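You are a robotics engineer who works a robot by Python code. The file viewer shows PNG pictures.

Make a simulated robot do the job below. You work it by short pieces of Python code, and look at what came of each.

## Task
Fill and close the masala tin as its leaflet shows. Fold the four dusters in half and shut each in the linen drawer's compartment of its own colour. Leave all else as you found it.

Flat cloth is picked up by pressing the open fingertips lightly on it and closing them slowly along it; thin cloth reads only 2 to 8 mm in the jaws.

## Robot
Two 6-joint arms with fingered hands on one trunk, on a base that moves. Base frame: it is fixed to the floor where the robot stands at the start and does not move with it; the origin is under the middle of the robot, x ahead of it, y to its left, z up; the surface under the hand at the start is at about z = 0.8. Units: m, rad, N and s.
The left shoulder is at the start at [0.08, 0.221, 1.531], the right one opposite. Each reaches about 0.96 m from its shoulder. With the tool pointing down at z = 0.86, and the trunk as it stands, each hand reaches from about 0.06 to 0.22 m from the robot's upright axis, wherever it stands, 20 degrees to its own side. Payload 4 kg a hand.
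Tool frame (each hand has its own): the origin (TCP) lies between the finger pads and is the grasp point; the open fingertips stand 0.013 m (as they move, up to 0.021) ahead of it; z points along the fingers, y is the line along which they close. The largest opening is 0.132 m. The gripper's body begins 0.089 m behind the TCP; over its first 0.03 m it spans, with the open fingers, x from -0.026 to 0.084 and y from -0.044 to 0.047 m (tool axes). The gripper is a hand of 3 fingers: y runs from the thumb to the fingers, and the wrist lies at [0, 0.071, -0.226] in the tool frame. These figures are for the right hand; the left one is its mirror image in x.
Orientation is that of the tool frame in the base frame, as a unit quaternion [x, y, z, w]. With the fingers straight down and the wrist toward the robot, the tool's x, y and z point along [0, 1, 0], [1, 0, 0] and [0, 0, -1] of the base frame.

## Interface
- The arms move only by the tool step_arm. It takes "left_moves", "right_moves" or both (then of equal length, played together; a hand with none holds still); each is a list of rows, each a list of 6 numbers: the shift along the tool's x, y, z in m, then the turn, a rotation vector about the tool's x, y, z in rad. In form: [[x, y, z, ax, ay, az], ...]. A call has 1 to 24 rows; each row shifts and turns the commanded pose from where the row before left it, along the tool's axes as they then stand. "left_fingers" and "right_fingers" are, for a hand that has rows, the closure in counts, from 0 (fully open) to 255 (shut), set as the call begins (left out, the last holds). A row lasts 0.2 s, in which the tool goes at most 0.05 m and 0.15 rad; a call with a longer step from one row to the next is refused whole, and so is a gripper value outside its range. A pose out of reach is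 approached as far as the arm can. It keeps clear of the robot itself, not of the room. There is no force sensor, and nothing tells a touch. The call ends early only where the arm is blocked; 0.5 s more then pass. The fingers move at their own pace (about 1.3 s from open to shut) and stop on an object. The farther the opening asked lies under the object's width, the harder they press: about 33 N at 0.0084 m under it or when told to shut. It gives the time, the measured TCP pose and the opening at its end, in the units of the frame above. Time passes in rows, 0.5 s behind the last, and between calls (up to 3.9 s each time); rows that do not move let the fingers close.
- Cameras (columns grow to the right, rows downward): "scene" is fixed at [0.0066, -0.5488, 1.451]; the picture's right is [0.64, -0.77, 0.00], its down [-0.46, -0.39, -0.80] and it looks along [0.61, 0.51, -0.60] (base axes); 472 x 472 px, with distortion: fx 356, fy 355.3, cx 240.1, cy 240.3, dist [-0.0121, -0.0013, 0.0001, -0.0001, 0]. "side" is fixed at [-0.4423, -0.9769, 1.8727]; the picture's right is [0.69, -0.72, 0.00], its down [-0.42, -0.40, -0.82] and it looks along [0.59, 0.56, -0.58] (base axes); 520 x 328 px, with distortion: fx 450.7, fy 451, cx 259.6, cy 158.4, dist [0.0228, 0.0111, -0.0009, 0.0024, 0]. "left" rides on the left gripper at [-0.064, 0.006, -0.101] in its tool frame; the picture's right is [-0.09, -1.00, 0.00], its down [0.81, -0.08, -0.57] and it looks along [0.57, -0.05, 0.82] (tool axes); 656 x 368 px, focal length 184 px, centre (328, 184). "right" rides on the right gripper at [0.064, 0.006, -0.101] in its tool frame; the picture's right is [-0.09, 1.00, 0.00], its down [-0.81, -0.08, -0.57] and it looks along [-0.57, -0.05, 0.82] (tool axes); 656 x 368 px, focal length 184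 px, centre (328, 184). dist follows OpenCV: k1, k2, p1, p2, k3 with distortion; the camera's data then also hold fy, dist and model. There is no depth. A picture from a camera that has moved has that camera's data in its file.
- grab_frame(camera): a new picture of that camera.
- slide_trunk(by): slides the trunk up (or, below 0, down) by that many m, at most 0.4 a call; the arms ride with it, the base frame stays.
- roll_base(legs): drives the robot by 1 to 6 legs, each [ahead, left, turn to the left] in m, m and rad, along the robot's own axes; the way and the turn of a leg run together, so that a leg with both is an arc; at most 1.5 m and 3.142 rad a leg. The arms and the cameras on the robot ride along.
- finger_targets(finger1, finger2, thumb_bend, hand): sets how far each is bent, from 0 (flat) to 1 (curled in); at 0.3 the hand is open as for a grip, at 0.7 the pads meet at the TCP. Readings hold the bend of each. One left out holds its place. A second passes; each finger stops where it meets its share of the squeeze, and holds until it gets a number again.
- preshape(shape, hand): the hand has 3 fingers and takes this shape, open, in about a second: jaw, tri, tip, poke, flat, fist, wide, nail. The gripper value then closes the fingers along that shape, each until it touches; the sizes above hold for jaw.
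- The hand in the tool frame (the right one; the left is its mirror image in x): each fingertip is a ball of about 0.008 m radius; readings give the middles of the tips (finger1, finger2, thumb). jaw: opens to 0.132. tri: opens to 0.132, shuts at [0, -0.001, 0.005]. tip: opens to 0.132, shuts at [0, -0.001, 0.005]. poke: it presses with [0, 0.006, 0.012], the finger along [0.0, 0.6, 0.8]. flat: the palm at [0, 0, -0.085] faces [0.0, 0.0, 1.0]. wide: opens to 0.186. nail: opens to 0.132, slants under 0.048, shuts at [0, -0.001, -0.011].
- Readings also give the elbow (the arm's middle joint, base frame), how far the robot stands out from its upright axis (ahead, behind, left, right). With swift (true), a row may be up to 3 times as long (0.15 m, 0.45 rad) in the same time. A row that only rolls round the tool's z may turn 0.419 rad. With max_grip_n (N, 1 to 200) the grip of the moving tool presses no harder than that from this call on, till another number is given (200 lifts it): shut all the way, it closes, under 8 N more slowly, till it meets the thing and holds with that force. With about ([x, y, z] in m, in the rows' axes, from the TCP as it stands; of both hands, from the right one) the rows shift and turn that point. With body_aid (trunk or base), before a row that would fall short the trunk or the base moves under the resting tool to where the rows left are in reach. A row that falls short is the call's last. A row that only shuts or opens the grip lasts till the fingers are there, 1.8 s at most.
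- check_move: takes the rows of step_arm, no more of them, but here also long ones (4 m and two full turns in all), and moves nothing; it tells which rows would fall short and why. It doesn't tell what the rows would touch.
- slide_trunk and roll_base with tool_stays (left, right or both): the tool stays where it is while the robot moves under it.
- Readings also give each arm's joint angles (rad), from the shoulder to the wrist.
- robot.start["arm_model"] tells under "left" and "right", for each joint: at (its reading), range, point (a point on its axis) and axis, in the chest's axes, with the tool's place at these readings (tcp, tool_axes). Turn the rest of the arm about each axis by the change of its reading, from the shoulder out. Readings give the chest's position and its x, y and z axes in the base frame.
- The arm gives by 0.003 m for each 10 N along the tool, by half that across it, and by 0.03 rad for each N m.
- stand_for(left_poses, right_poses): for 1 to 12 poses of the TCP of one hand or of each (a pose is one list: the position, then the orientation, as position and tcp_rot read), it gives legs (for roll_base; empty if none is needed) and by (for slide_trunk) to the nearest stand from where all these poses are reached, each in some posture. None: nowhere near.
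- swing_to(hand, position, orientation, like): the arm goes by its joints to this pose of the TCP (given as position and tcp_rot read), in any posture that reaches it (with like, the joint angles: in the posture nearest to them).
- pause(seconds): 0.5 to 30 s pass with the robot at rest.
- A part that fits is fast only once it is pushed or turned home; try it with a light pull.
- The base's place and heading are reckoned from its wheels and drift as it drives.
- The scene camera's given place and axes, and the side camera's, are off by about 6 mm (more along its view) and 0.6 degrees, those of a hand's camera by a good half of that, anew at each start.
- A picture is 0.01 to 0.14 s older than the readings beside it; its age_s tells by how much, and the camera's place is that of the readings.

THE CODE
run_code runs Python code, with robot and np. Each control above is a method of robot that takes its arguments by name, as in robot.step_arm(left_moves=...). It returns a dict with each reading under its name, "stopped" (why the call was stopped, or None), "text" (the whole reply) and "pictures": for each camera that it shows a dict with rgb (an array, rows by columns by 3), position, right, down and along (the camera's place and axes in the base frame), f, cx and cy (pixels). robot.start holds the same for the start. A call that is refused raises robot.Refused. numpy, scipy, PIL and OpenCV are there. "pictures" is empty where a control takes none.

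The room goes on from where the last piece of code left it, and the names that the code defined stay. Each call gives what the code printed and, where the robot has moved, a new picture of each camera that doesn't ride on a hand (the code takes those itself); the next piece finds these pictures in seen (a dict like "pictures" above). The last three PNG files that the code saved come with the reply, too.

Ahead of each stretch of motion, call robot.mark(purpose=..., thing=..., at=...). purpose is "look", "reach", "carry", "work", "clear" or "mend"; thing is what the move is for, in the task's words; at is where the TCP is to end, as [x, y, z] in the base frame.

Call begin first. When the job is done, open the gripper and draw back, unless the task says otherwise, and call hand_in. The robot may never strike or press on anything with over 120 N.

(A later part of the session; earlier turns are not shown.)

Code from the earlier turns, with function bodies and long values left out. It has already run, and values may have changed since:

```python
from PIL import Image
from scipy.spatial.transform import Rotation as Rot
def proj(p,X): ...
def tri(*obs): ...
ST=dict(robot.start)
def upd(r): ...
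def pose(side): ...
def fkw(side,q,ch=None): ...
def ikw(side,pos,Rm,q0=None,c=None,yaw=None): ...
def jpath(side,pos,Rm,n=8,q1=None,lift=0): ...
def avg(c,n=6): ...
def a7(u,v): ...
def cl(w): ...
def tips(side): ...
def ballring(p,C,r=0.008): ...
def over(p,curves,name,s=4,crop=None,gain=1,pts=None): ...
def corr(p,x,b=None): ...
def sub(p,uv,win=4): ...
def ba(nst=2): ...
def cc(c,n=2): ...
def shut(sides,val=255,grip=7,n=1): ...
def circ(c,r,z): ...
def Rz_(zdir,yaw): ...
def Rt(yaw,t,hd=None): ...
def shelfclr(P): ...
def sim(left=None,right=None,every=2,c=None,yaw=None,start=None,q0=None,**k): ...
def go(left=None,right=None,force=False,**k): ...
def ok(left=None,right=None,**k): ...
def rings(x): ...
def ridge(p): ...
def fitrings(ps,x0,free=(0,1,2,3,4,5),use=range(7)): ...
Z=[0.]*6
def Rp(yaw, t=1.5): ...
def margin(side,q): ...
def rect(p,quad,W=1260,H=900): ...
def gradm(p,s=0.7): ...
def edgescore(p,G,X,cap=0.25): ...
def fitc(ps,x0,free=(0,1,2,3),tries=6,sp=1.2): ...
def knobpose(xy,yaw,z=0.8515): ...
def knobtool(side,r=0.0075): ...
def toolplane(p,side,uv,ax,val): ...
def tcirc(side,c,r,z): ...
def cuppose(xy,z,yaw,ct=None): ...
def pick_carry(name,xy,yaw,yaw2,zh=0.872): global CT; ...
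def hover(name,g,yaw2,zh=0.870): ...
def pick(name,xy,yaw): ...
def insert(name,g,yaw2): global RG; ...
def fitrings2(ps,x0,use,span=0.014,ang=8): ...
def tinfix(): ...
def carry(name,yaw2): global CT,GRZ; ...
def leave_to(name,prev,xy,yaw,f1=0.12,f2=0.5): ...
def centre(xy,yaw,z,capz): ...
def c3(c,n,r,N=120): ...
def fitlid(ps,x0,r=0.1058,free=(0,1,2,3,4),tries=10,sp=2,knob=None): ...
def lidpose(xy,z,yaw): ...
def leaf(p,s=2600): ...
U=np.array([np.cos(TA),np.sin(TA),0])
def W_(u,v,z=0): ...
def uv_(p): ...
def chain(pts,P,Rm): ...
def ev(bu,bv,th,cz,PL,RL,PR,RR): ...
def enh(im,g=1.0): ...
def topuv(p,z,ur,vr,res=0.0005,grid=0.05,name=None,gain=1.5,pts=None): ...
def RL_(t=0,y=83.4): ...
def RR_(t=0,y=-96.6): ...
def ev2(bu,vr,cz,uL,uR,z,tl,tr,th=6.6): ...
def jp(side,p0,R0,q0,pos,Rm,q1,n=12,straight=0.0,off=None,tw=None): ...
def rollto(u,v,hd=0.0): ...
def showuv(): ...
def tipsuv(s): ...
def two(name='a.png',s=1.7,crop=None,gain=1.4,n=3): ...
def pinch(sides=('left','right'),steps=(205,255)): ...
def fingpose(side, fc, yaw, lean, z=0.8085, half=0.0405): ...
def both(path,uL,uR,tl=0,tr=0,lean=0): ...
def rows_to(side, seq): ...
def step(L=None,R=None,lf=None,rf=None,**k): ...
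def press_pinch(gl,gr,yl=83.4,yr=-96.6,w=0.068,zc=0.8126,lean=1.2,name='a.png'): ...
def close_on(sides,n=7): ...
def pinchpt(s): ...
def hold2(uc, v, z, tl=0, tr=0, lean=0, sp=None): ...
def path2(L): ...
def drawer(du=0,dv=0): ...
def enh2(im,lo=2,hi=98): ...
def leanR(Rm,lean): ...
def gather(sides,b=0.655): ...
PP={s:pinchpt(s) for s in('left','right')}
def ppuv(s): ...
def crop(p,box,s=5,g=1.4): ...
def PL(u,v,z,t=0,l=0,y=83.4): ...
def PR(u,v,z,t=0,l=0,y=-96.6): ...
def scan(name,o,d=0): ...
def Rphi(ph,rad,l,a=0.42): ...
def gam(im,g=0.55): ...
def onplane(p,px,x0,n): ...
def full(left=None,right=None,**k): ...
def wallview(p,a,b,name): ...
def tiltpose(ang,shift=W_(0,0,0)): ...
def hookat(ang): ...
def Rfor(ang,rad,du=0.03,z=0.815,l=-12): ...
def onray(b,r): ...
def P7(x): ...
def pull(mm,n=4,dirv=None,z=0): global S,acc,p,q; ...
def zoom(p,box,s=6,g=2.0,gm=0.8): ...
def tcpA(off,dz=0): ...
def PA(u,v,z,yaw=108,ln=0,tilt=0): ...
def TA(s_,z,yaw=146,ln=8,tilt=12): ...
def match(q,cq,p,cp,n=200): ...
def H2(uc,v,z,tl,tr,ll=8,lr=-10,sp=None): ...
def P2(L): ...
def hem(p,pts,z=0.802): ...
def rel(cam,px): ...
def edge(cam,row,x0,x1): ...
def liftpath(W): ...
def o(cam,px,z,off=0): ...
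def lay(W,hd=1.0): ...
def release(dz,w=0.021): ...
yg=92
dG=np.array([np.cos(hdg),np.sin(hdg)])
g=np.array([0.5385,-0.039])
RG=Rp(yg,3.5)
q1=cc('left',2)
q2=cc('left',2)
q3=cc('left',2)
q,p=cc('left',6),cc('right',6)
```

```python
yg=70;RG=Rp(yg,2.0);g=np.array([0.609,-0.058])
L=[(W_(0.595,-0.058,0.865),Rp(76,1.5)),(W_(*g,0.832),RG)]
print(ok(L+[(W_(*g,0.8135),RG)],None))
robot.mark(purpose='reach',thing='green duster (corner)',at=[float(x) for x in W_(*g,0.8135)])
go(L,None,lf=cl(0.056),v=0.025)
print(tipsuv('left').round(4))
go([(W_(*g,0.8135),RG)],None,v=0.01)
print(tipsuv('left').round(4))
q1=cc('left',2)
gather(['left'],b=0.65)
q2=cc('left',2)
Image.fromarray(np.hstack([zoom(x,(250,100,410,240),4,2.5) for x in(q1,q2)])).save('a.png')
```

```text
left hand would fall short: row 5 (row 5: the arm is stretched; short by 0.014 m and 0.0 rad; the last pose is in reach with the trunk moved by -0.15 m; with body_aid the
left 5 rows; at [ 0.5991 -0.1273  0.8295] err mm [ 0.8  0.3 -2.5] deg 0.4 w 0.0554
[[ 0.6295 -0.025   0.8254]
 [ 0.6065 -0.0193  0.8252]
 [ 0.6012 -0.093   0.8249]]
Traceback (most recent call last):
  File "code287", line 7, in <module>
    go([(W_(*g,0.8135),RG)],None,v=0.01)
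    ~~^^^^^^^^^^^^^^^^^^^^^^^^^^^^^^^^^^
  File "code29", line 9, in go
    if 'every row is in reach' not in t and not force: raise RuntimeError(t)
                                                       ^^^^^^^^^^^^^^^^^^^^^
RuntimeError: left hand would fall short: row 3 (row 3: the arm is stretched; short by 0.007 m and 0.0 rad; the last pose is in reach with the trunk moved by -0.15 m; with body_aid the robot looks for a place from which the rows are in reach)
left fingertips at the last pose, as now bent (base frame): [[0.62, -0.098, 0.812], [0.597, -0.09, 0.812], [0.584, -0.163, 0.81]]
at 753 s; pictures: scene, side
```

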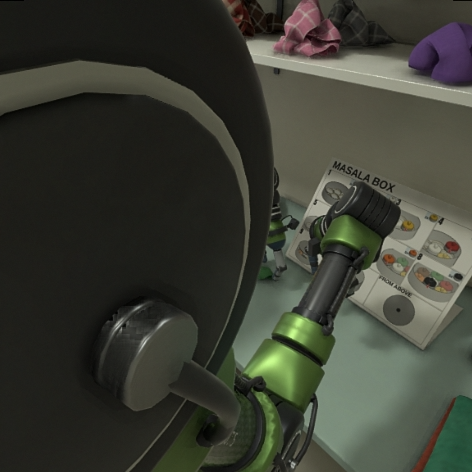

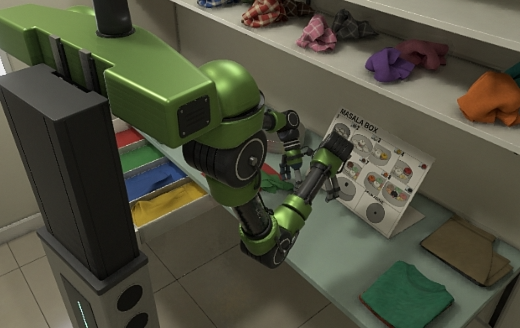

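```python
def tipy(Rm,t):
    a=Rm@Rot.from_euler('y',t,degrees=True).as_matrix();b=Rm@Rot.from_euler('y',-t,degrees=True).as_matrix()
    return a if a[:,2]@U>b[:,2]@U else b
RG=tipy(Rp(yg,2.0),7)
L=[(W_(*g,0.8142),RG)];print(ok(L,None))
go(L,None,v=0.01)
print(tipsuv('left').round(4))
q1=cc('left',2)
gather(['left'],b=0.65)
q2=cc('left',2)
Image.fromarray(np.hstack([zoom(x,(250,100,410,240),4,2.5) for x in(q1,q2)])).save('a.png')
```

```text
every row is in reach
left 3 rows; at [ 0.5964 -0.1274  0.816 ] err mm [-1.9  0.2  1.8] deg 0.3 w 0.0559
[[ 0.6273 -0.0255  0.8133]
 [ 0.6045 -0.0199  0.81  ]
 [ 0.5991 -0.0936  0.8115]]
left t 754.7 [0.65, 0.63, 0.65] z 0.8185 [[-0.012, 0.0174, 0.0048], [0.0121, 0.0188, 0.0055], [0.0, -0.0168, 0.0035]]
at 755 s; pictures: scene, side, a.png
```

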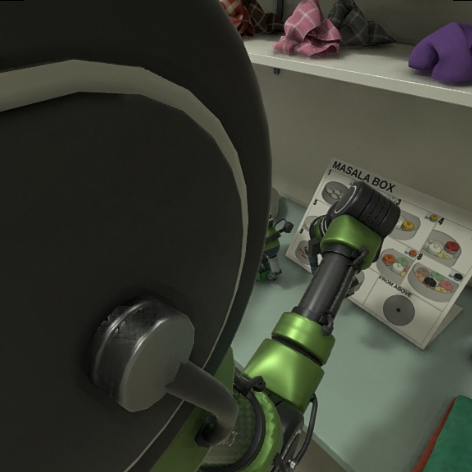

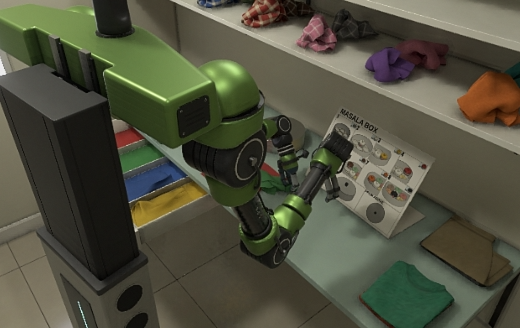

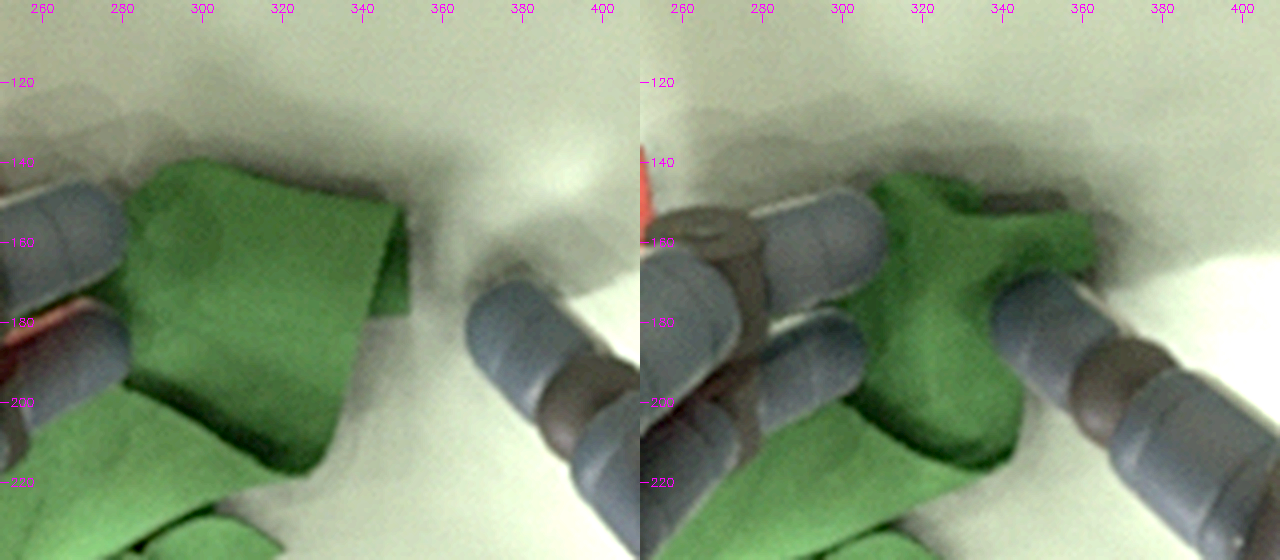

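```python
upd(robot.step_arm(left_moves=[Z]*5,left_fingers=255,max_grip_n=15))
print(ST['left_width'],ST['left_fingertips'])
q3=cc('left',2)
PP['left']=pinchpt('left')
robot.mark(purpose='work',thing='green duster (spread it)',at=[float(x) for x in PA(0.43,-0.18,1.12)[0]])
L=[PA(0.603,-0.055,0.85,71,-2,9),PA(0.58,-0.04,0.91,73,-2,13)]
print(ok(L,None));go(L,None,v=0.02)
q,p=two(n=2,gain=1.6)
Image.fromarray(zoom(q3,(250,100,410,240),5,2.5)).save('b.png');print(ST['left_width'],ST['left_fingertips'])
```

```text
0.0003 [[-0.0111, 0.0082, 0.0056], [0.012, 0.0094, 0.005], [0.0001, -0.0061, 0.0042]]
every row is in reach
left 7 rows; at [ 0.5696 -0.1065  0.9129] err mm [-0.4  1.2 -1.8] deg 0.4 w 0.0003
0.0003 [[-0.0111, 0.0082, 0.0056], [0.012, 0.0078, 0.0051], [0.0005, -0.0061, 0.0032]]
at 759 s; pictures: scene, side, a.png, b.png
```

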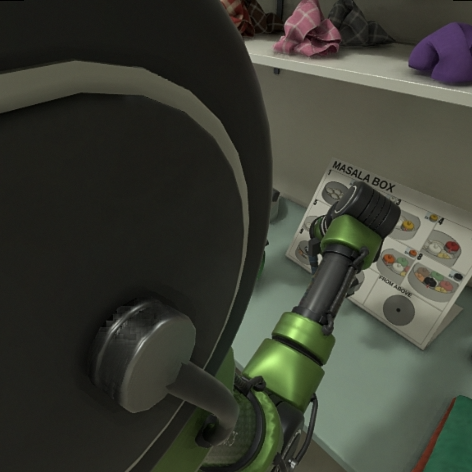

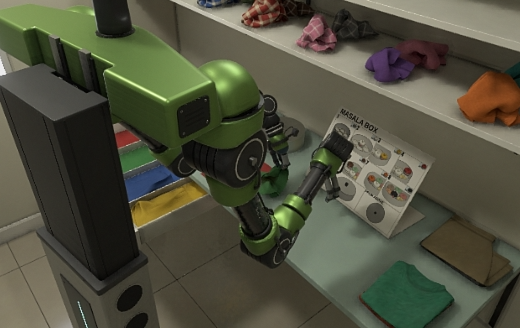

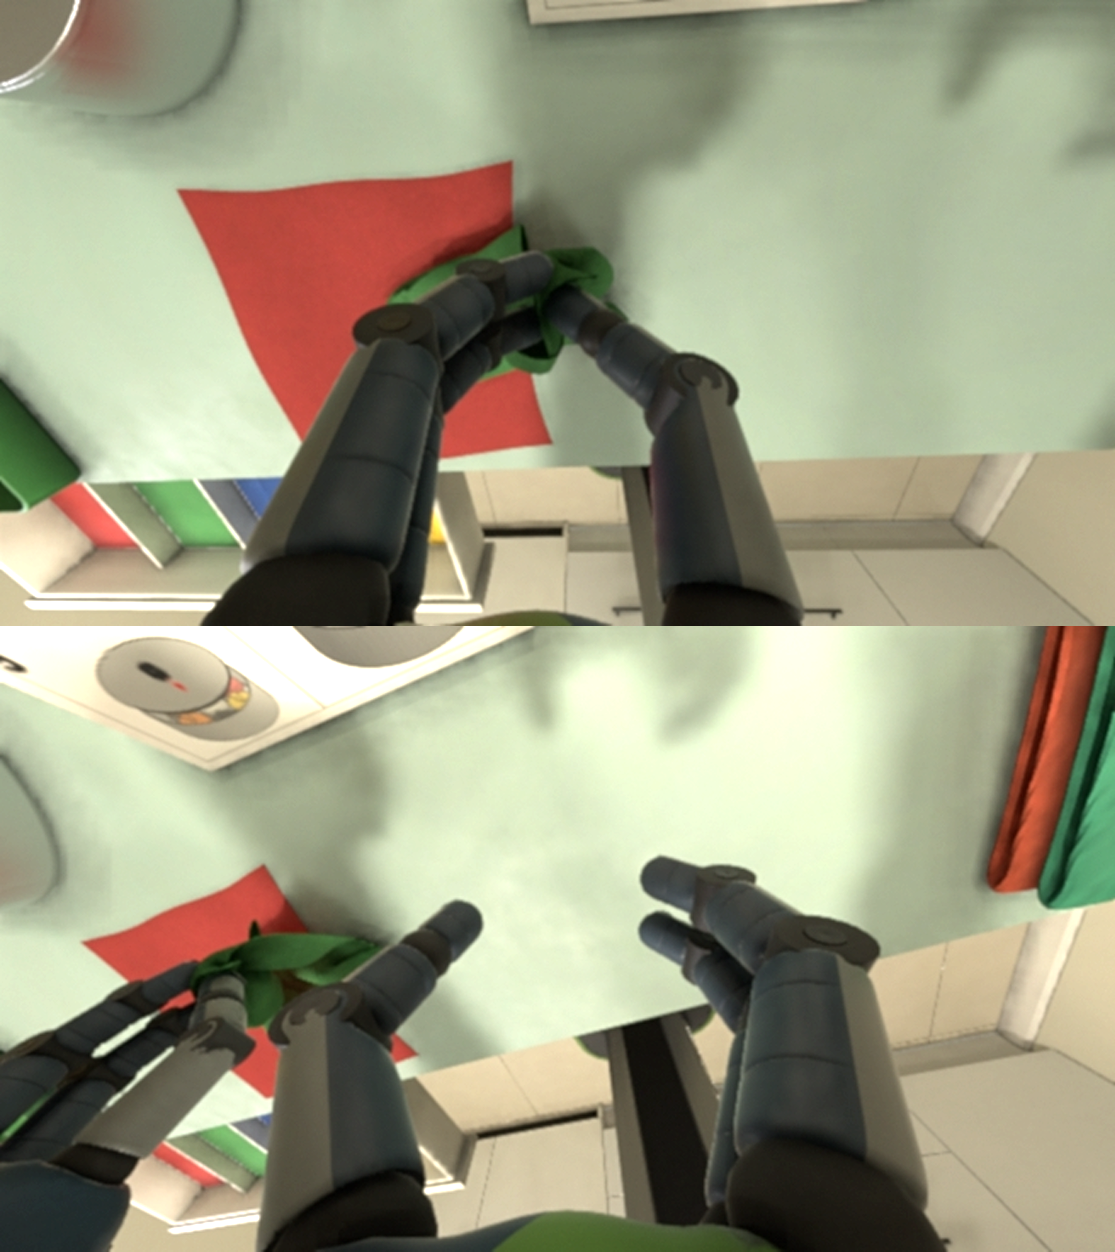

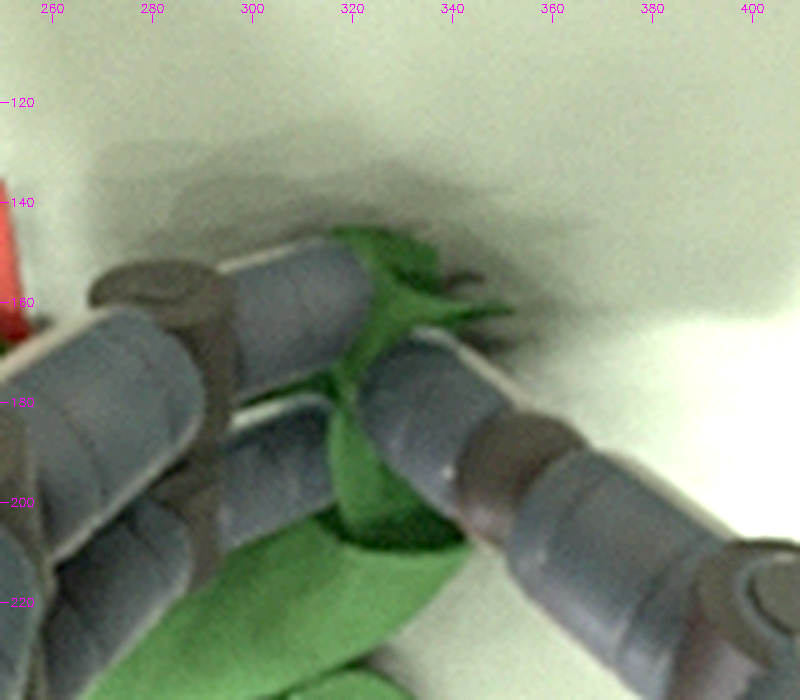

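```python
L=[PA(0.555,-0.015,1.0,76,0,17),PA(0.53,-0.01,1.10,79,2,22),PA(0.49,-0.07,1.14,82,3,24),PA(0.44,-0.15,1.125,83,3,24)]
R=[(W_(0.575,-0.33,0.95),RR_(8,-115))]
print(ok(L,R));sim(L,R,every=30)
go(L,R,v=0.026)
upd(robot.pause(seconds=0.8))
q,p=two(n=1,gain=1.5)
s=cc('side',1)
Image.fromarray(zoom(s,(220,100,400,290),5,1.4)).save('b.png')
```

```text
every row is in reach
l 0 [ 0.57  -0.106  0.913] q [-0.12  0.48  1.34  0.67 -1.74  1.39] e 0.000 wr [ 0.54 -0.04  1.14] el [ 0.2  -0.02  1.09] shelf 0.187
l 6 [ 0.516 -0.08   1.111] q [-0.03  0.45  1.96  0.89 -2.01  1.77] e 0.004 wr [0.44 0.01 1.32] el [ 0.19 -0.    1.09] shelf 0.173
l 7 [ 0.494 -0.107  1.13 ] q [-0.08  0.43  2.07  0.89 -2.01  1.87] e 0.003 wr [ 0.42 -0.02  1.33] el [ 0.18 -0.01  1.08] shelf 0.186
l 8 [ 0.471 -0.134  1.143] q [-0.14  0.41  2.16  0.88 -2.01  1.96] e 0.002 wr [ 0.39 -0.04  1.35] el [ 0.18 -0.02  1.08] shelf 0.201
l 11 [ 0.418 -0.2    1.13 ] q [-0.34  0.31  2.28  0.74 -1.94  2.07] e 0.000 wr [ 0.34 -0.11  1.33] el [ 0.14 -0.05  1.06] shelf 0.248
r 0 [ 0.536 -0.325  0.945] q [-0.07  0.27  1.74  0.56 -1.51  2.15] e 0.000 wr [ 0.48 -0.39  1.17] el [ 0.16 -0.43  1.05] shelf 0.172
r 11 [ 0.533 -0.394  0.95 ] q [ 0.07  0.25  1.78  0.61 -1.57  2.1 ] e 0.000 wr [ 0.47 -0.45  1.17] el [ 0.15 -0.45  1.05] shelf 0.168
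arm-arm [0.22 0.23 0.25 0.27 0.29 0.32 0.33 0.33 0.32 0.3  0.29 0.28]
left 16 rows; at [ 0.418  -0.2033  1.129 ] err mm [ 0.3 -2.9 -0.6] deg 0.3 w 0.0003
right 16 rows; at [ 0.5331 -0.3935  0.9516] err mm [-0.2  0.4  1.6] deg 0.4 w 0.0602
at 766 s; pictures: scene, side, a.png, b.png
```

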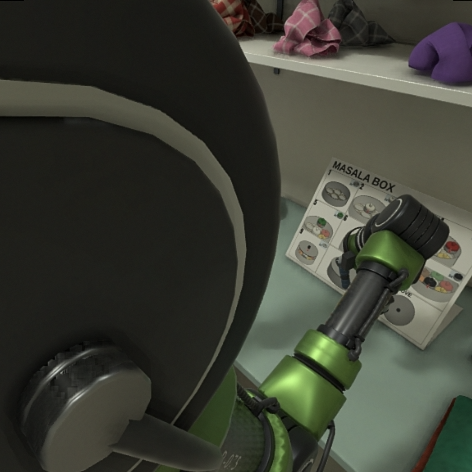

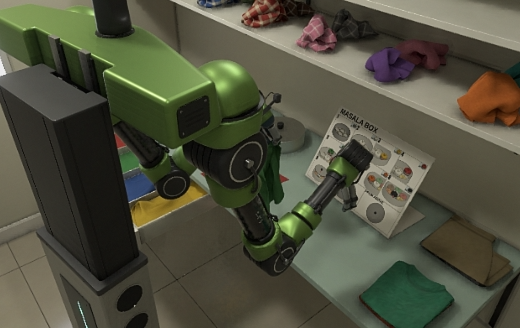

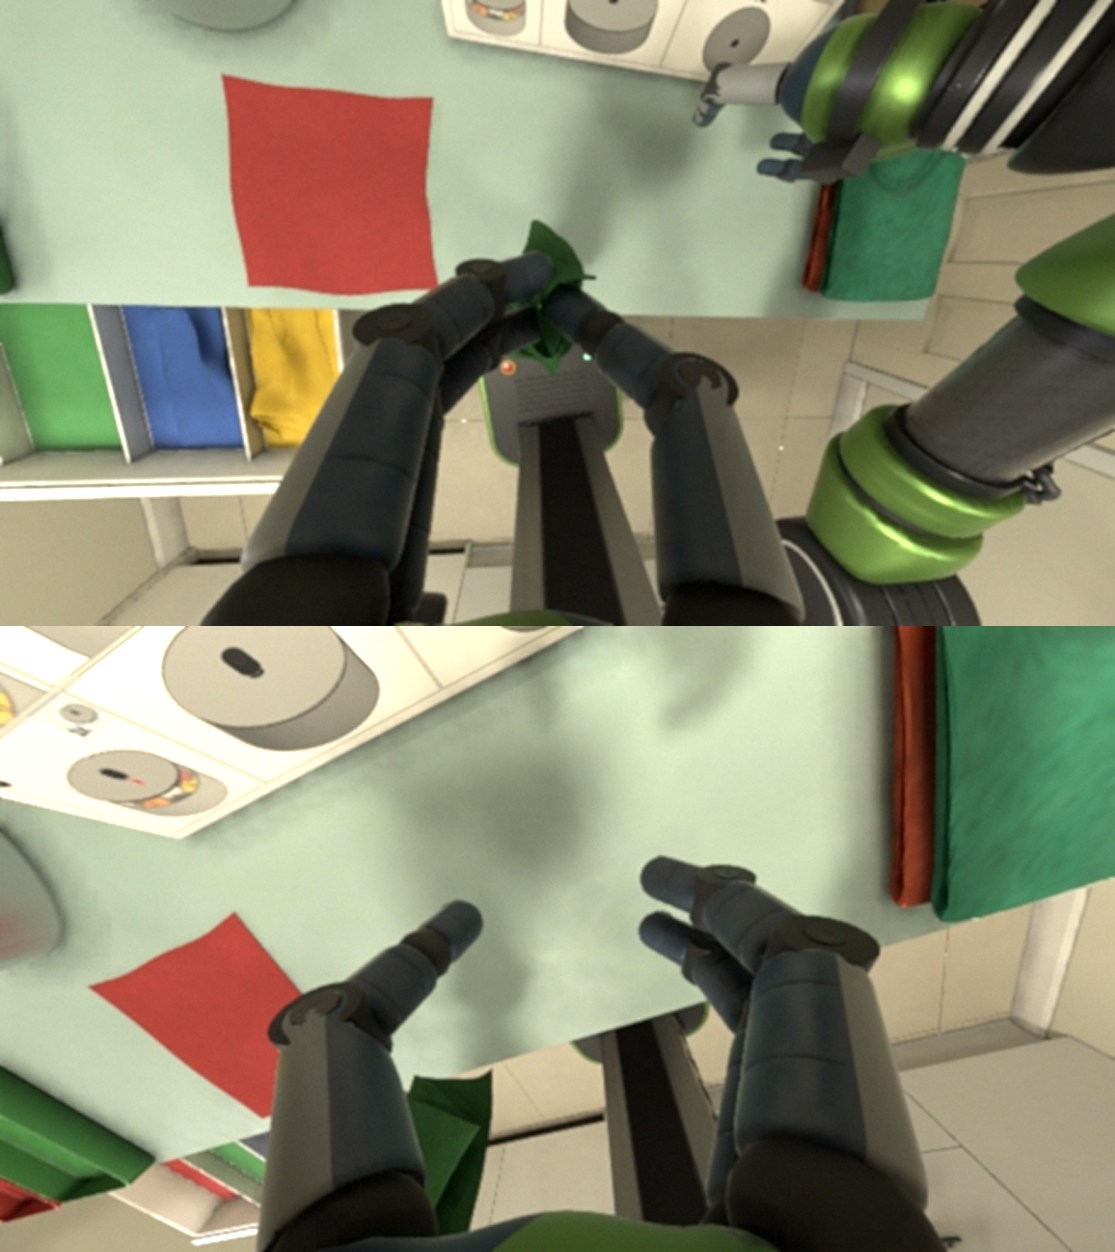

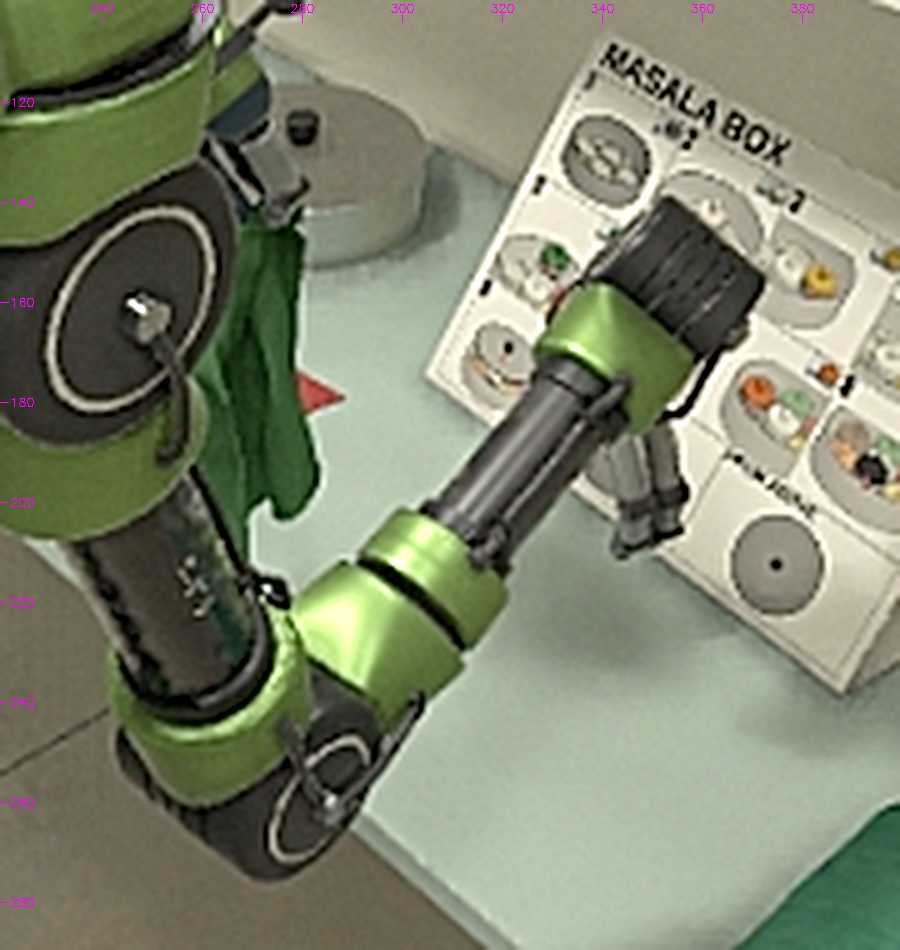

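```python
R=[(W_(0.58,-0.25,0.955),RR_(4,-108)),(W_(0.565,-0.185,0.955),RR_(1,-102))]
print(ok(None,R));sim([pose('left')],R,every=30)
robot.mark(purpose='reach',thing='green duster (second corner)',at=[float(x) for x in W_(0.47,-0.16,0.94)])
go(None,R,v=0.025)
q,p=cc('left',3),cc('right',4)
Image.fromarray(np.vstack([over(q,[],None,1.7,None,1.5),over(p,[],None,1.7,None,1.5)])).save('a.png')
Image.fromarray(np.hstack([zoom(p,(240,190,370,368),5,2.6),zoom(q,(270,105,400,283),5,2.6)])).save('b.png')
```

```text
every row is in reach
l 0 [ 0.418 -0.203  1.129] q [-0.35  0.3   2.28  0.73 -1.93  2.06] e 0.000 wr [ 0.34 -0.11  1.33] el [ 0.13 -0.05  1.06] shelf 0.248
l 6 [ 0.418 -0.203  1.129] q [-0.35  0.3   2.28  0.73 -1.93  2.06] e 0.000 wr [ 0.34 -0.11  1.33] el [ 0.13 -0.05  1.06] shelf 0.248
r 0 [ 0.533 -0.394  0.952] q [ 0.07  0.25  1.78  0.6  -1.56  2.1 ] e 0.000 wr [ 0.47 -0.45  1.17] el [ 0.15 -0.45  1.05] shelf 0.168
r 6 [ 0.54  -0.249  0.955] q [-0.2   0.43  1.54  0.6  -1.59  2.17] e 0.000 wr [ 0.52 -0.32  1.18] el [ 0.2  -0.4   1.08] shelf 0.141
arm-arm [0.28 0.27 0.25 0.23 0.21 0.19 0.18]
right 8 rows; at [ 0.5397 -0.2482  0.9539] err mm [-0.3  0.5 -1.1] deg 0.3 w 0.0602
at 768 s; pictures: scene, side, a.png, b.png
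```

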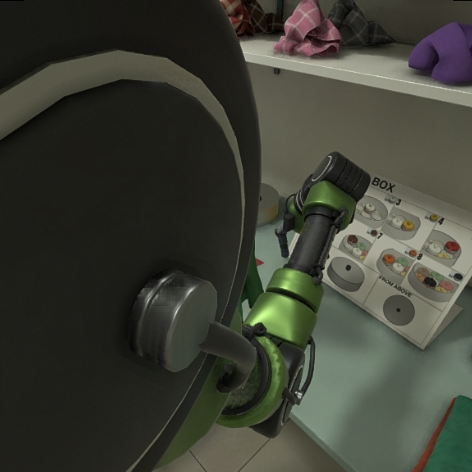

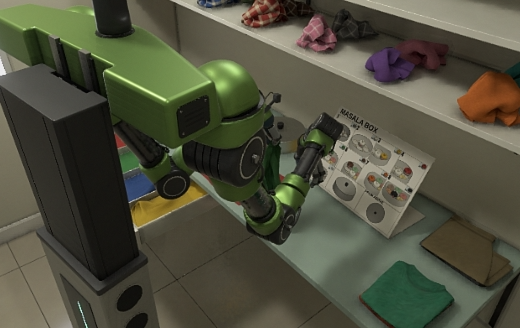

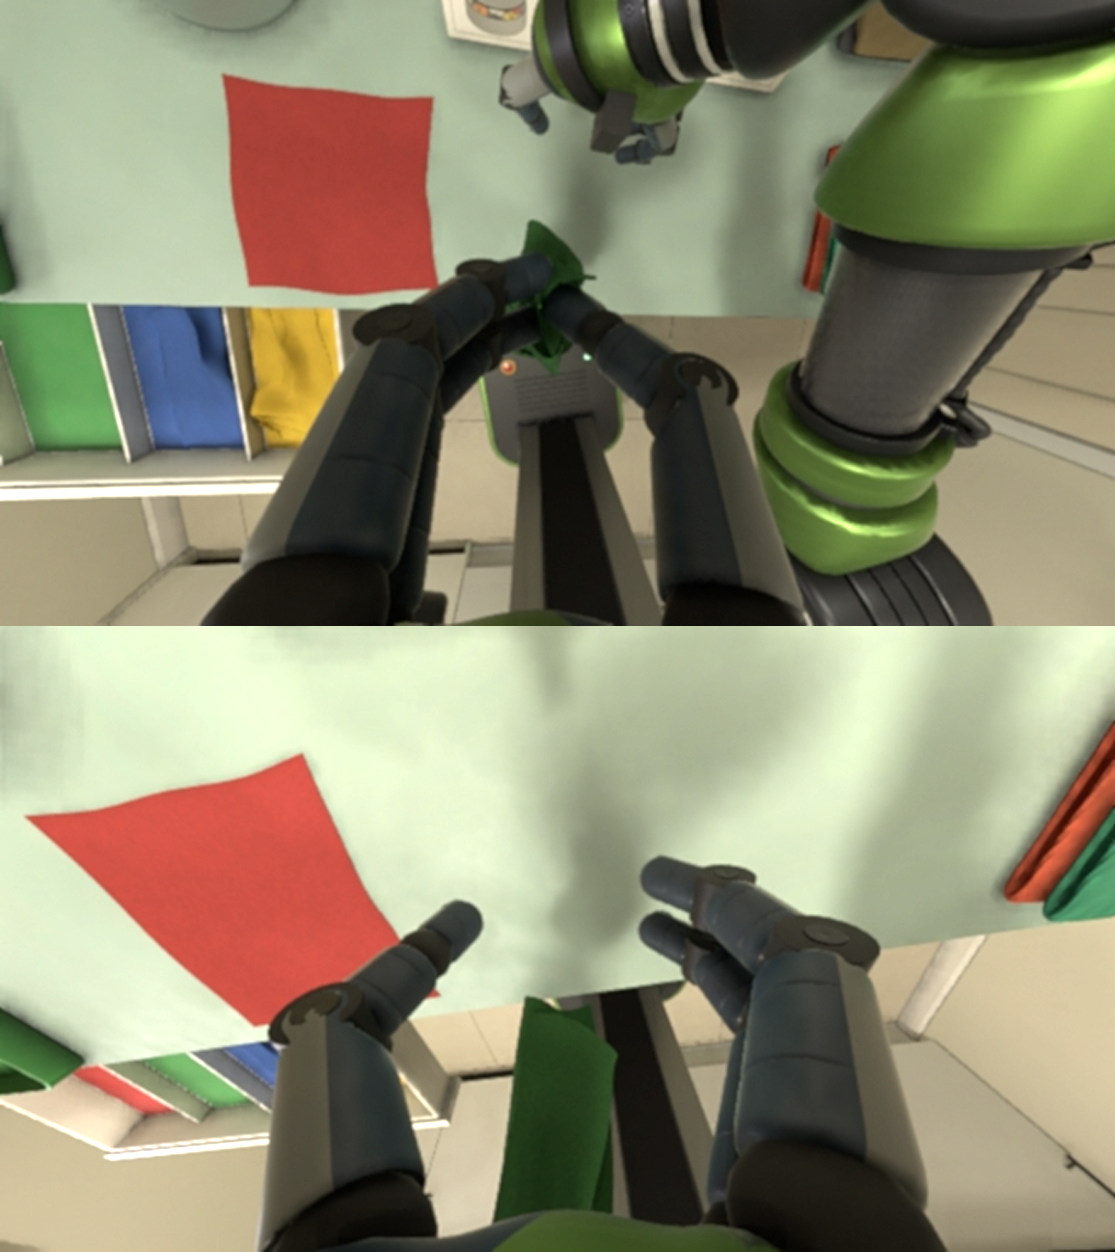

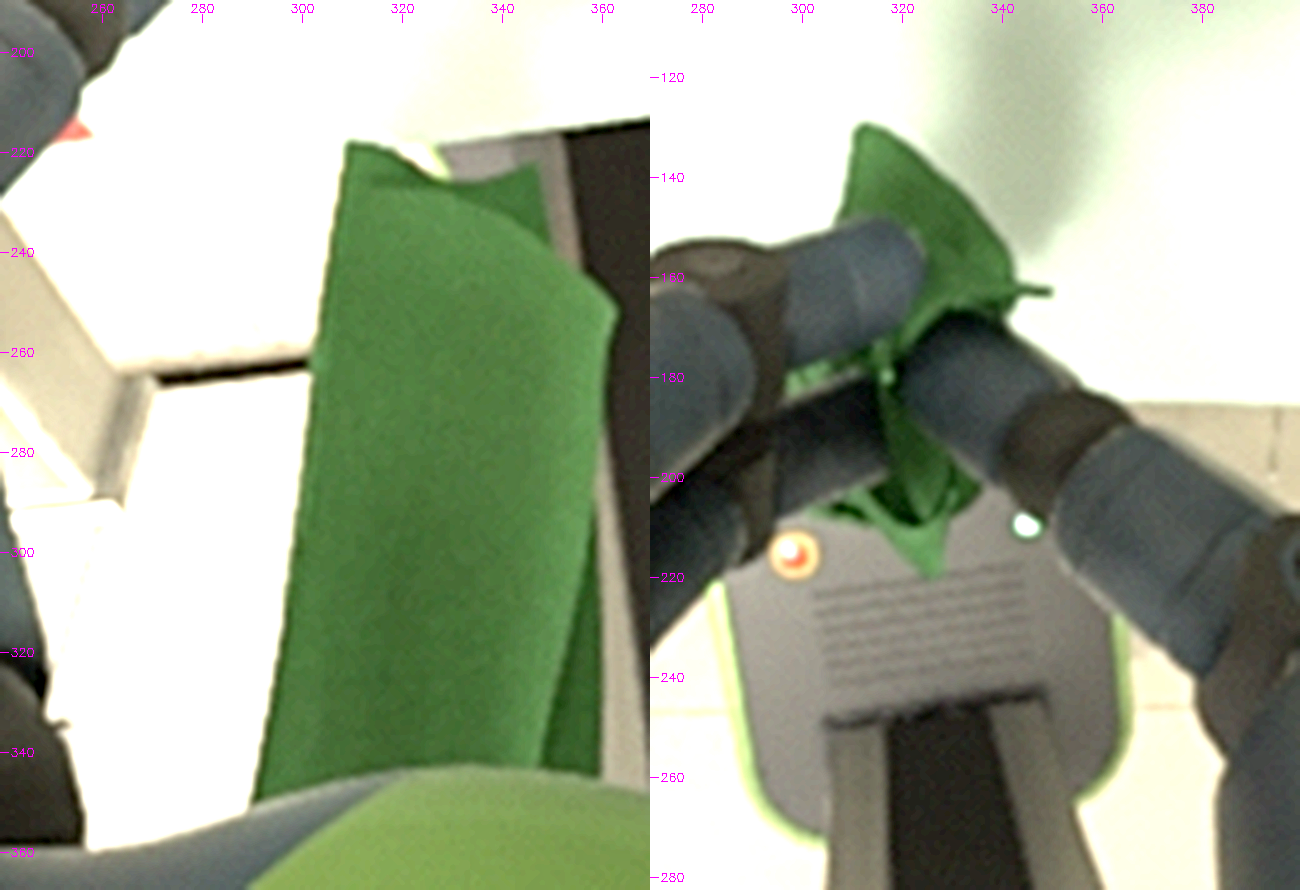

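```python
def camat(p,side,pos,Rm):
    p0,R0=pose(side);T=Rm@R0.T;o=dict(p);o['position']=pos+T@(np.array(p['position'])-p0)
    for k in('right','down','along'):o[k]=T@np.array(p[k])
    return o
pprev=camat(p,'right',np.array([0.5331,-0.3935,0.9516]),RR_(8,-115))
for k,(a,b) in {'front corner':((362.5,252),(283,295)),'bottom':((346,222),(289,262)),'fold':((309,218),(244,265))}.items():
    X,e=tri((p,np.array(a,float)),(pprev,np.array(b,float)));print(k,uv_(X),e,'in q',proj(q,X).round(),'in s',proj(s,X).round(),'dist',np.linalg.norm(X-pose('left')[0]).round(3))
sc=cc('scene',6);s2=cc('side',6)
Image.fromarray(np.hstack([zoom(sc,(225,220,295,340),7,2.4),zoom(s2,(240,120,310,240),7,2.0),zoom(s,(240,120,310,240),7,2.0)])).save('a.png')
```

```text
front corner [ 0.4259 -0.2002  0.9182] [array([0.1, 0.8]), array([-0. , -0.8])] in q [[343. 167.]] in s [[277. 201.]] dist 0.217
bottom [ 0.4123 -0.1836  0.8532] [array([0.1, 0.5]), array([-0.1, -0.5])] in q [[330. 170.]] in s [[270. 215.]] dist 0.279
fold [ 0.4552 -0.1377  0.8789] [array([0. , 0.6]), array([-0. , -0.6])] in q [[309. 148.]] in s [[271. 197.]] dist 0.251
at 768 s; pictures: a.png
```

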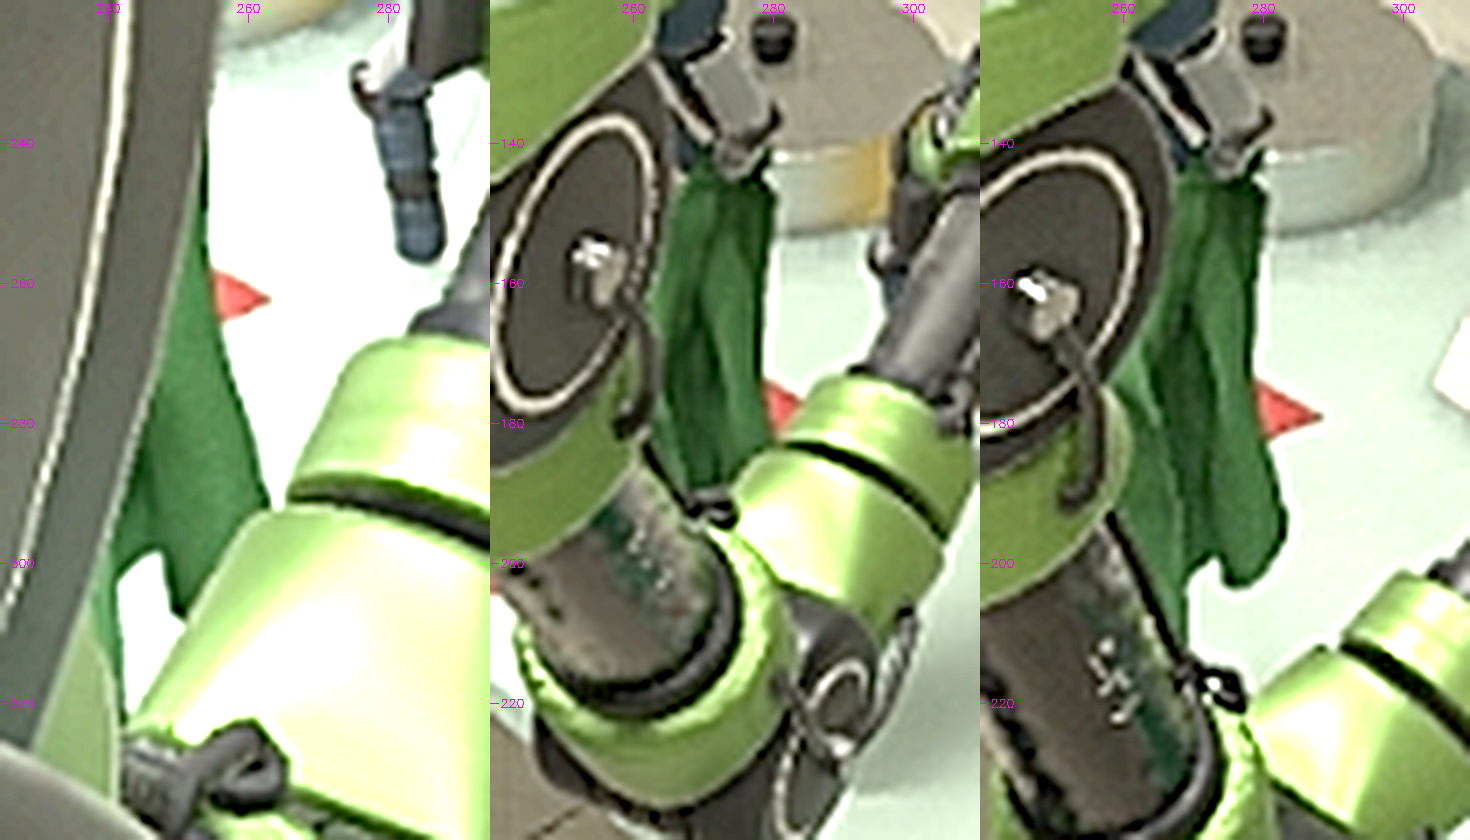

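```python
print('bottom hem');match(p,[(358,247),(352,241),(345,235),(335,230),(322,227)],s,[(274,201),(275.5,203),(278,203.5),(281,200.5),(283,194),(280,186),(277,180)])
print('side hem');match(p,[(360,262),(359,290),(354,315),(348,340)],s,[(274,201),(273,190),(272.5,180),(272,170),(270,160),(270,150)])
print('side hem (prev view)');match(p,[(360,262),(359,290),(354,315),(348,340)],pprev,[(283,295),(270,317),(258,338),(252,350)])
print('bottom hem (prev view)');match(p,[(358,247),(352,241),(345,235),(335,230),(322,227)],pprev,[(283,295),(270,290),(258,284),(246,279),(240,277)])
```

```text
bottom hem
(358, 247) [276. 203.] [ 0.4238 -0.1958  0.9079] 0.0
(352, 241) [275. 203.] [ 0.4283 -0.1894  0.9013] 0.0
(345, 235) [275. 203.] [ 0.4338 -0.1816  0.8951] 0.0
(335, 230) [274. 201.] [ 0.4397 -0.1697  0.89  ] 0.0
(322, 227) [281. 189.] [ 0.4776 -0.161   0.9176] 0.0
side hem
(360, 262) [274. 200.] [ 0.4156 -0.1955  0.9232] 0.0
(359, 290) [273. 192.] [ 0.4165 -0.1898  0.9559] 0.2
(354, 315) [273. 184.] [ 0.4204 -0.1823  0.9797] 0.2
(348, 340) [272. 178.] [ 0.4248 -0.1753  0.9994] 0.0
side hem (prev view)
(360, 262) [278. 304.] [ 0.4253 -0.1954  0.9294] 0.0
(359, 290) [260. 335.] [ 0.4336 -0.1903  0.964 ] 0.0
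(354, 315) [252. 350.] [ 0.4287 -0.183   0.9785] 12.2
(348, 340) [252. 350.] [ 0.4233 -0.1775  0.9856] 43.3
bottom hem (prev view)
(358, 247) [271. 290.] [ 0.4453 -0.1957  0.9237] 0.0
(352, 241) [261. 286.] [ 0.4577 -0.1902  0.9244] 0.0
(345, 235) [251. 281.] [ 0.4692 -0.184   0.9249] 0.0
(335, 230) [242. 278.] [ 0.4766 -0.1747  0.9231] 0.0
(322, 227) [240. 277.] [ 0.4681 -0.159   0.911 ] 3.0
at 768 s; pictures: none, as the robot has not moved
```

```python
def RC(yaw,tilt): return Rt(yaw,tilt,yaw+90)
print(RC(-75,50).round(2))
cg=np.array([0.4259+0.08,-0.2002,0.9182+0.005])
R1=[(W_(0.555,-0.26,0.958),RC(-98,8)),(W_(0.50,-0.315,0.958),RC(-88,25))]
R2=[(W_(0.455,-0.29,0.955),RC(-80,42)),(W_(0.455,-0.235,0.95),RC(-76,50))]
L2=[PA(0.52,-0.152,1.13,83,3,25)]
print(ok(None,R1),ok(L2,R1+R2));sim(L2,R1+R2,every=4)
```

```text
[[ 0.62  0.26  0.74]
 [ 0.17 -0.97  0.2 ]
 [ 0.77  0.   -0.64]]
every row is in reach every row is in reach
l 0 [ 0.418 -0.203  1.129] q [-0.35  0.3   2.28  0.73 -1.93  2.06] e 0.000 wr [ 0.34 -0.11  1.33] el [ 0.13 -0.05  1.06] shelf 0.248
l 4 [ 0.449 -0.206  1.131] q [-0.33  0.36  2.18  0.73 -1.91  2.03] e 0.000 wr [ 0.37 -0.11  1.33] el [ 0.15 -0.06  1.07] shelf 0.218
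l 8 [ 0.486 -0.21   1.134] q [-0.32  0.43  2.07  0.73 -1.87  1.98] e 0.000 wr [ 0.4  -0.12  1.34] el [ 0.18 -0.06  1.08] shelf 0.183
l 10 [ 0.497 -0.212  1.135] q [-0.32  0.45  2.03  0.73 -1.86  1.97] e 0.000 wr [ 0.41 -0.12  1.34] el [ 0.18 -0.06  1.09] shelf 0.173
r 0 [ 0.54  -0.248  0.954] q [-0.19  0.42  1.54  0.61 -1.59  2.17] e 0.000 wr [ 0.52 -0.32  1.18] el [ 0.2  -0.4   1.08] shelf 0.142
r 4 [ 0.488 -0.349  0.958] q [-0.02  0.12  1.96  0.66 -1.65  1.79] e 0.000 wr [ 0.42 -0.42  1.17] el [ 0.1  -0.44  1.04] shelf 0.210
r 8 [ 0.42  -0.332  0.954] q [-0.02 -0.29  2.21  0.79 -1.33  1.23] e 0.000 wr [ 0.28 -0.43  1.12] el [-0.05 -0.46  1.04] shelf 0.352
r 10 [ 0.425 -0.286  0.95 ] q [-0.15 -0.31  2.16  0.81 -1.15  1.14] e 0.000 wr [ 0.27 -0.4   1.1 ] el [-0.06 -0.47  1.04] shelf 0.372
arm-arm [0.18 0.19 0.21 0.21 0.22 0.24 0.25 0.26 0.26 0.26 0.26]
at 768 s; pictures: scene, side
```

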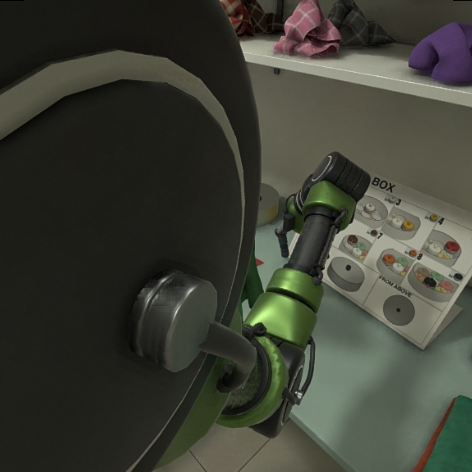

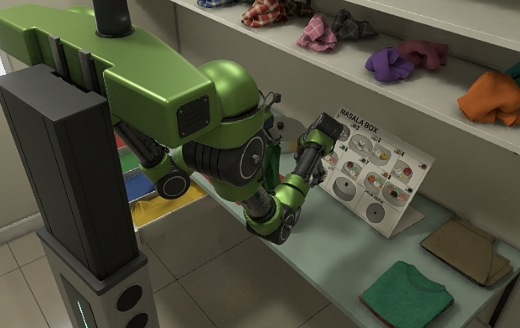

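```python
robot.mark(purpose='reach',thing='green duster (second corner)',at=[float(x) for x in W_(0.52,-0.198,0.93)])
R2=[(W_(0.452,-0.29,0.955),RC(-80,42)),(W_(0.448,-0.24,0.95),RC(-76,50))]
go(L2,R1+R2,rf=cl(0.04),v=0.022)
upd(robot.pause(seconds=0.6))
q,p=cc('left',2),cc('right',2);s=cc('side',2)
Image.fromarray(np.vstack([over(q,[],None,1.7,None,1.5),over(p,[],None,1.7,None,1.5)])).save('a.png')
Image.fromarray(np.hstack([zoom(p,(200,0,400,230),4,2.4),zoom(s,(260,120,330,235),8,2.0)])).save('b.png')
```

```text
left 14 rows; at [ 0.4979 -0.212   1.135 ] err mm [ 1.  -0.4  0.5] deg 0.2 w 0.0003
right 14 rows; at [ 0.4159 -0.291   0.9489] err mm [-1.5 -1.1 -1.1] deg 0.3 w 0.04
at 775 s; pictures: scene, side, a.png, b.png
```

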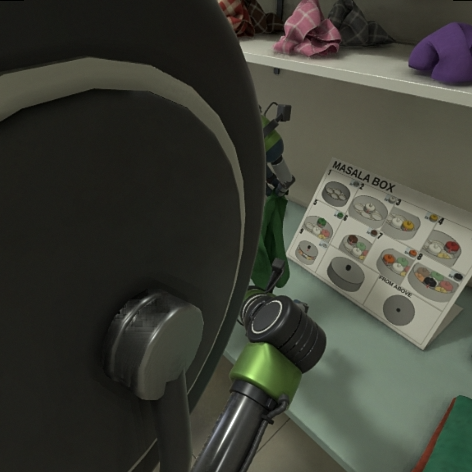

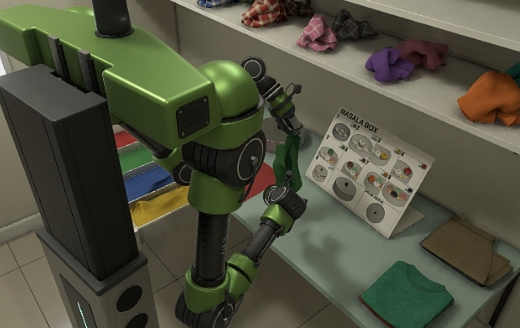

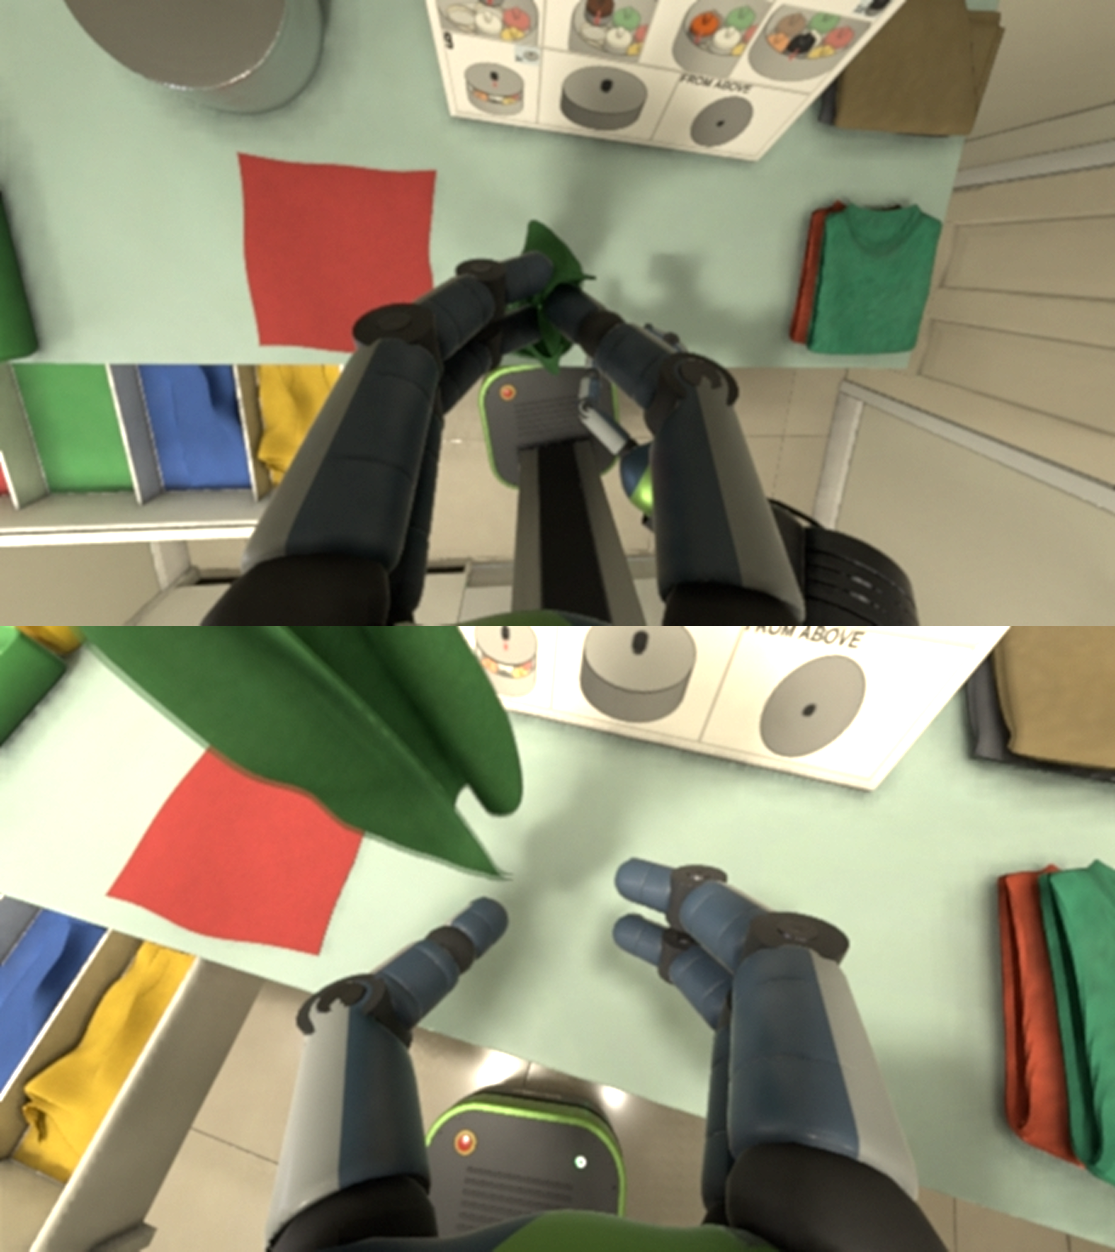

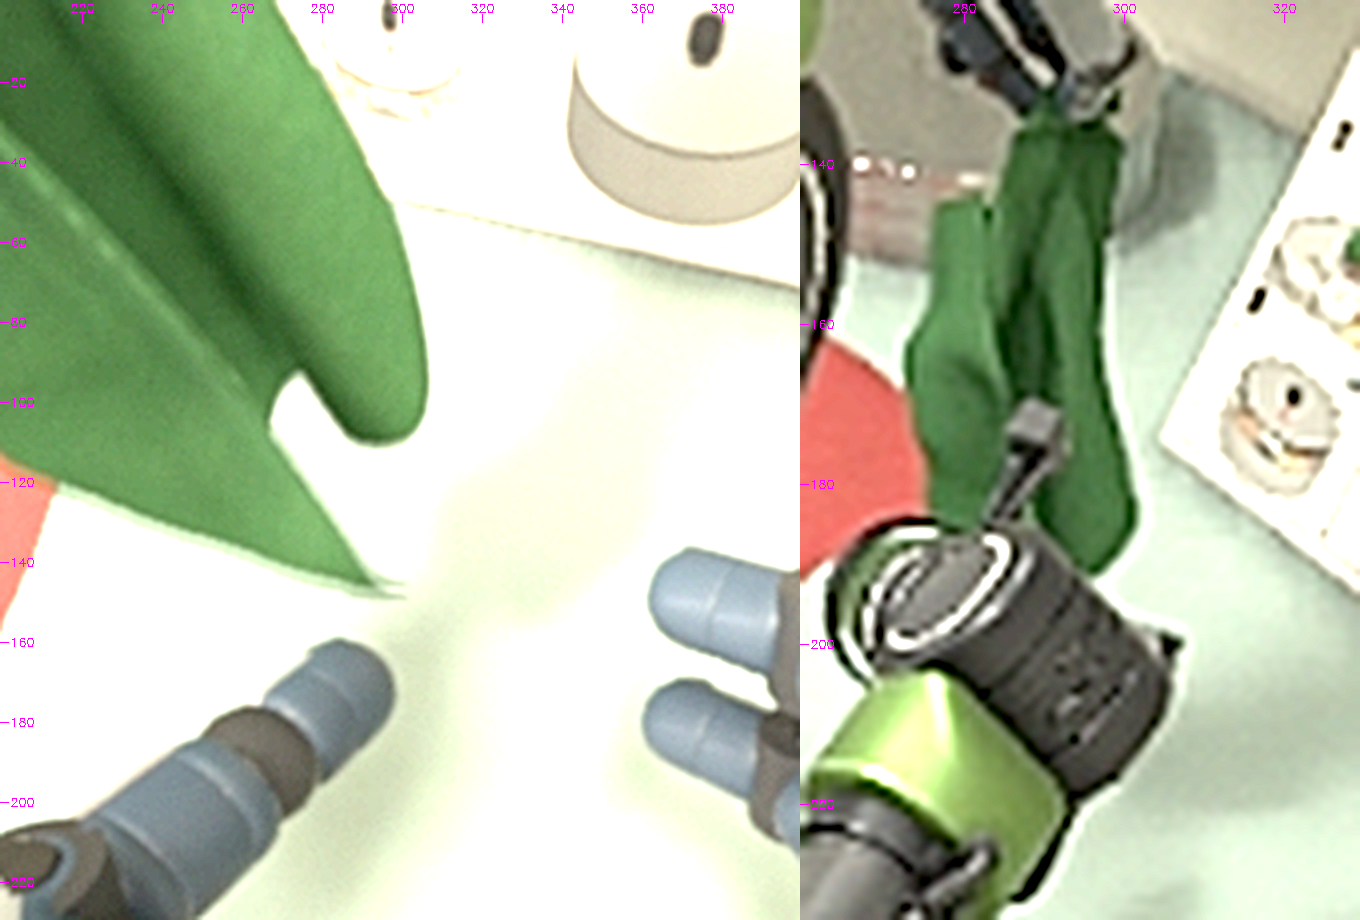

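```python
q,p=cc('left',6),cc('right',6);s=cc('side',8);sc=cc('scene',8)
Image.fromarray(np.hstack([zoom(sc,(245,180,305,300),8,2.6),zoom(s,(262,125,322,200),12,2.2)[:900,:720].copy() if False else np.pad(zoom(s,(262,120,322,200),12,2.2),((0,0),(0,0),(0,0)))[:960]])).save('a.png')
Image.fromarray(zoom(p,(30,0,330,170),5,2.8)).save('b.png')
Image.fromarray(zoom(q,(280,115,370,235),8,2.8)).save('c.png')
```

```text
at 775 s; pictures: a.png, b.png, c.png
```

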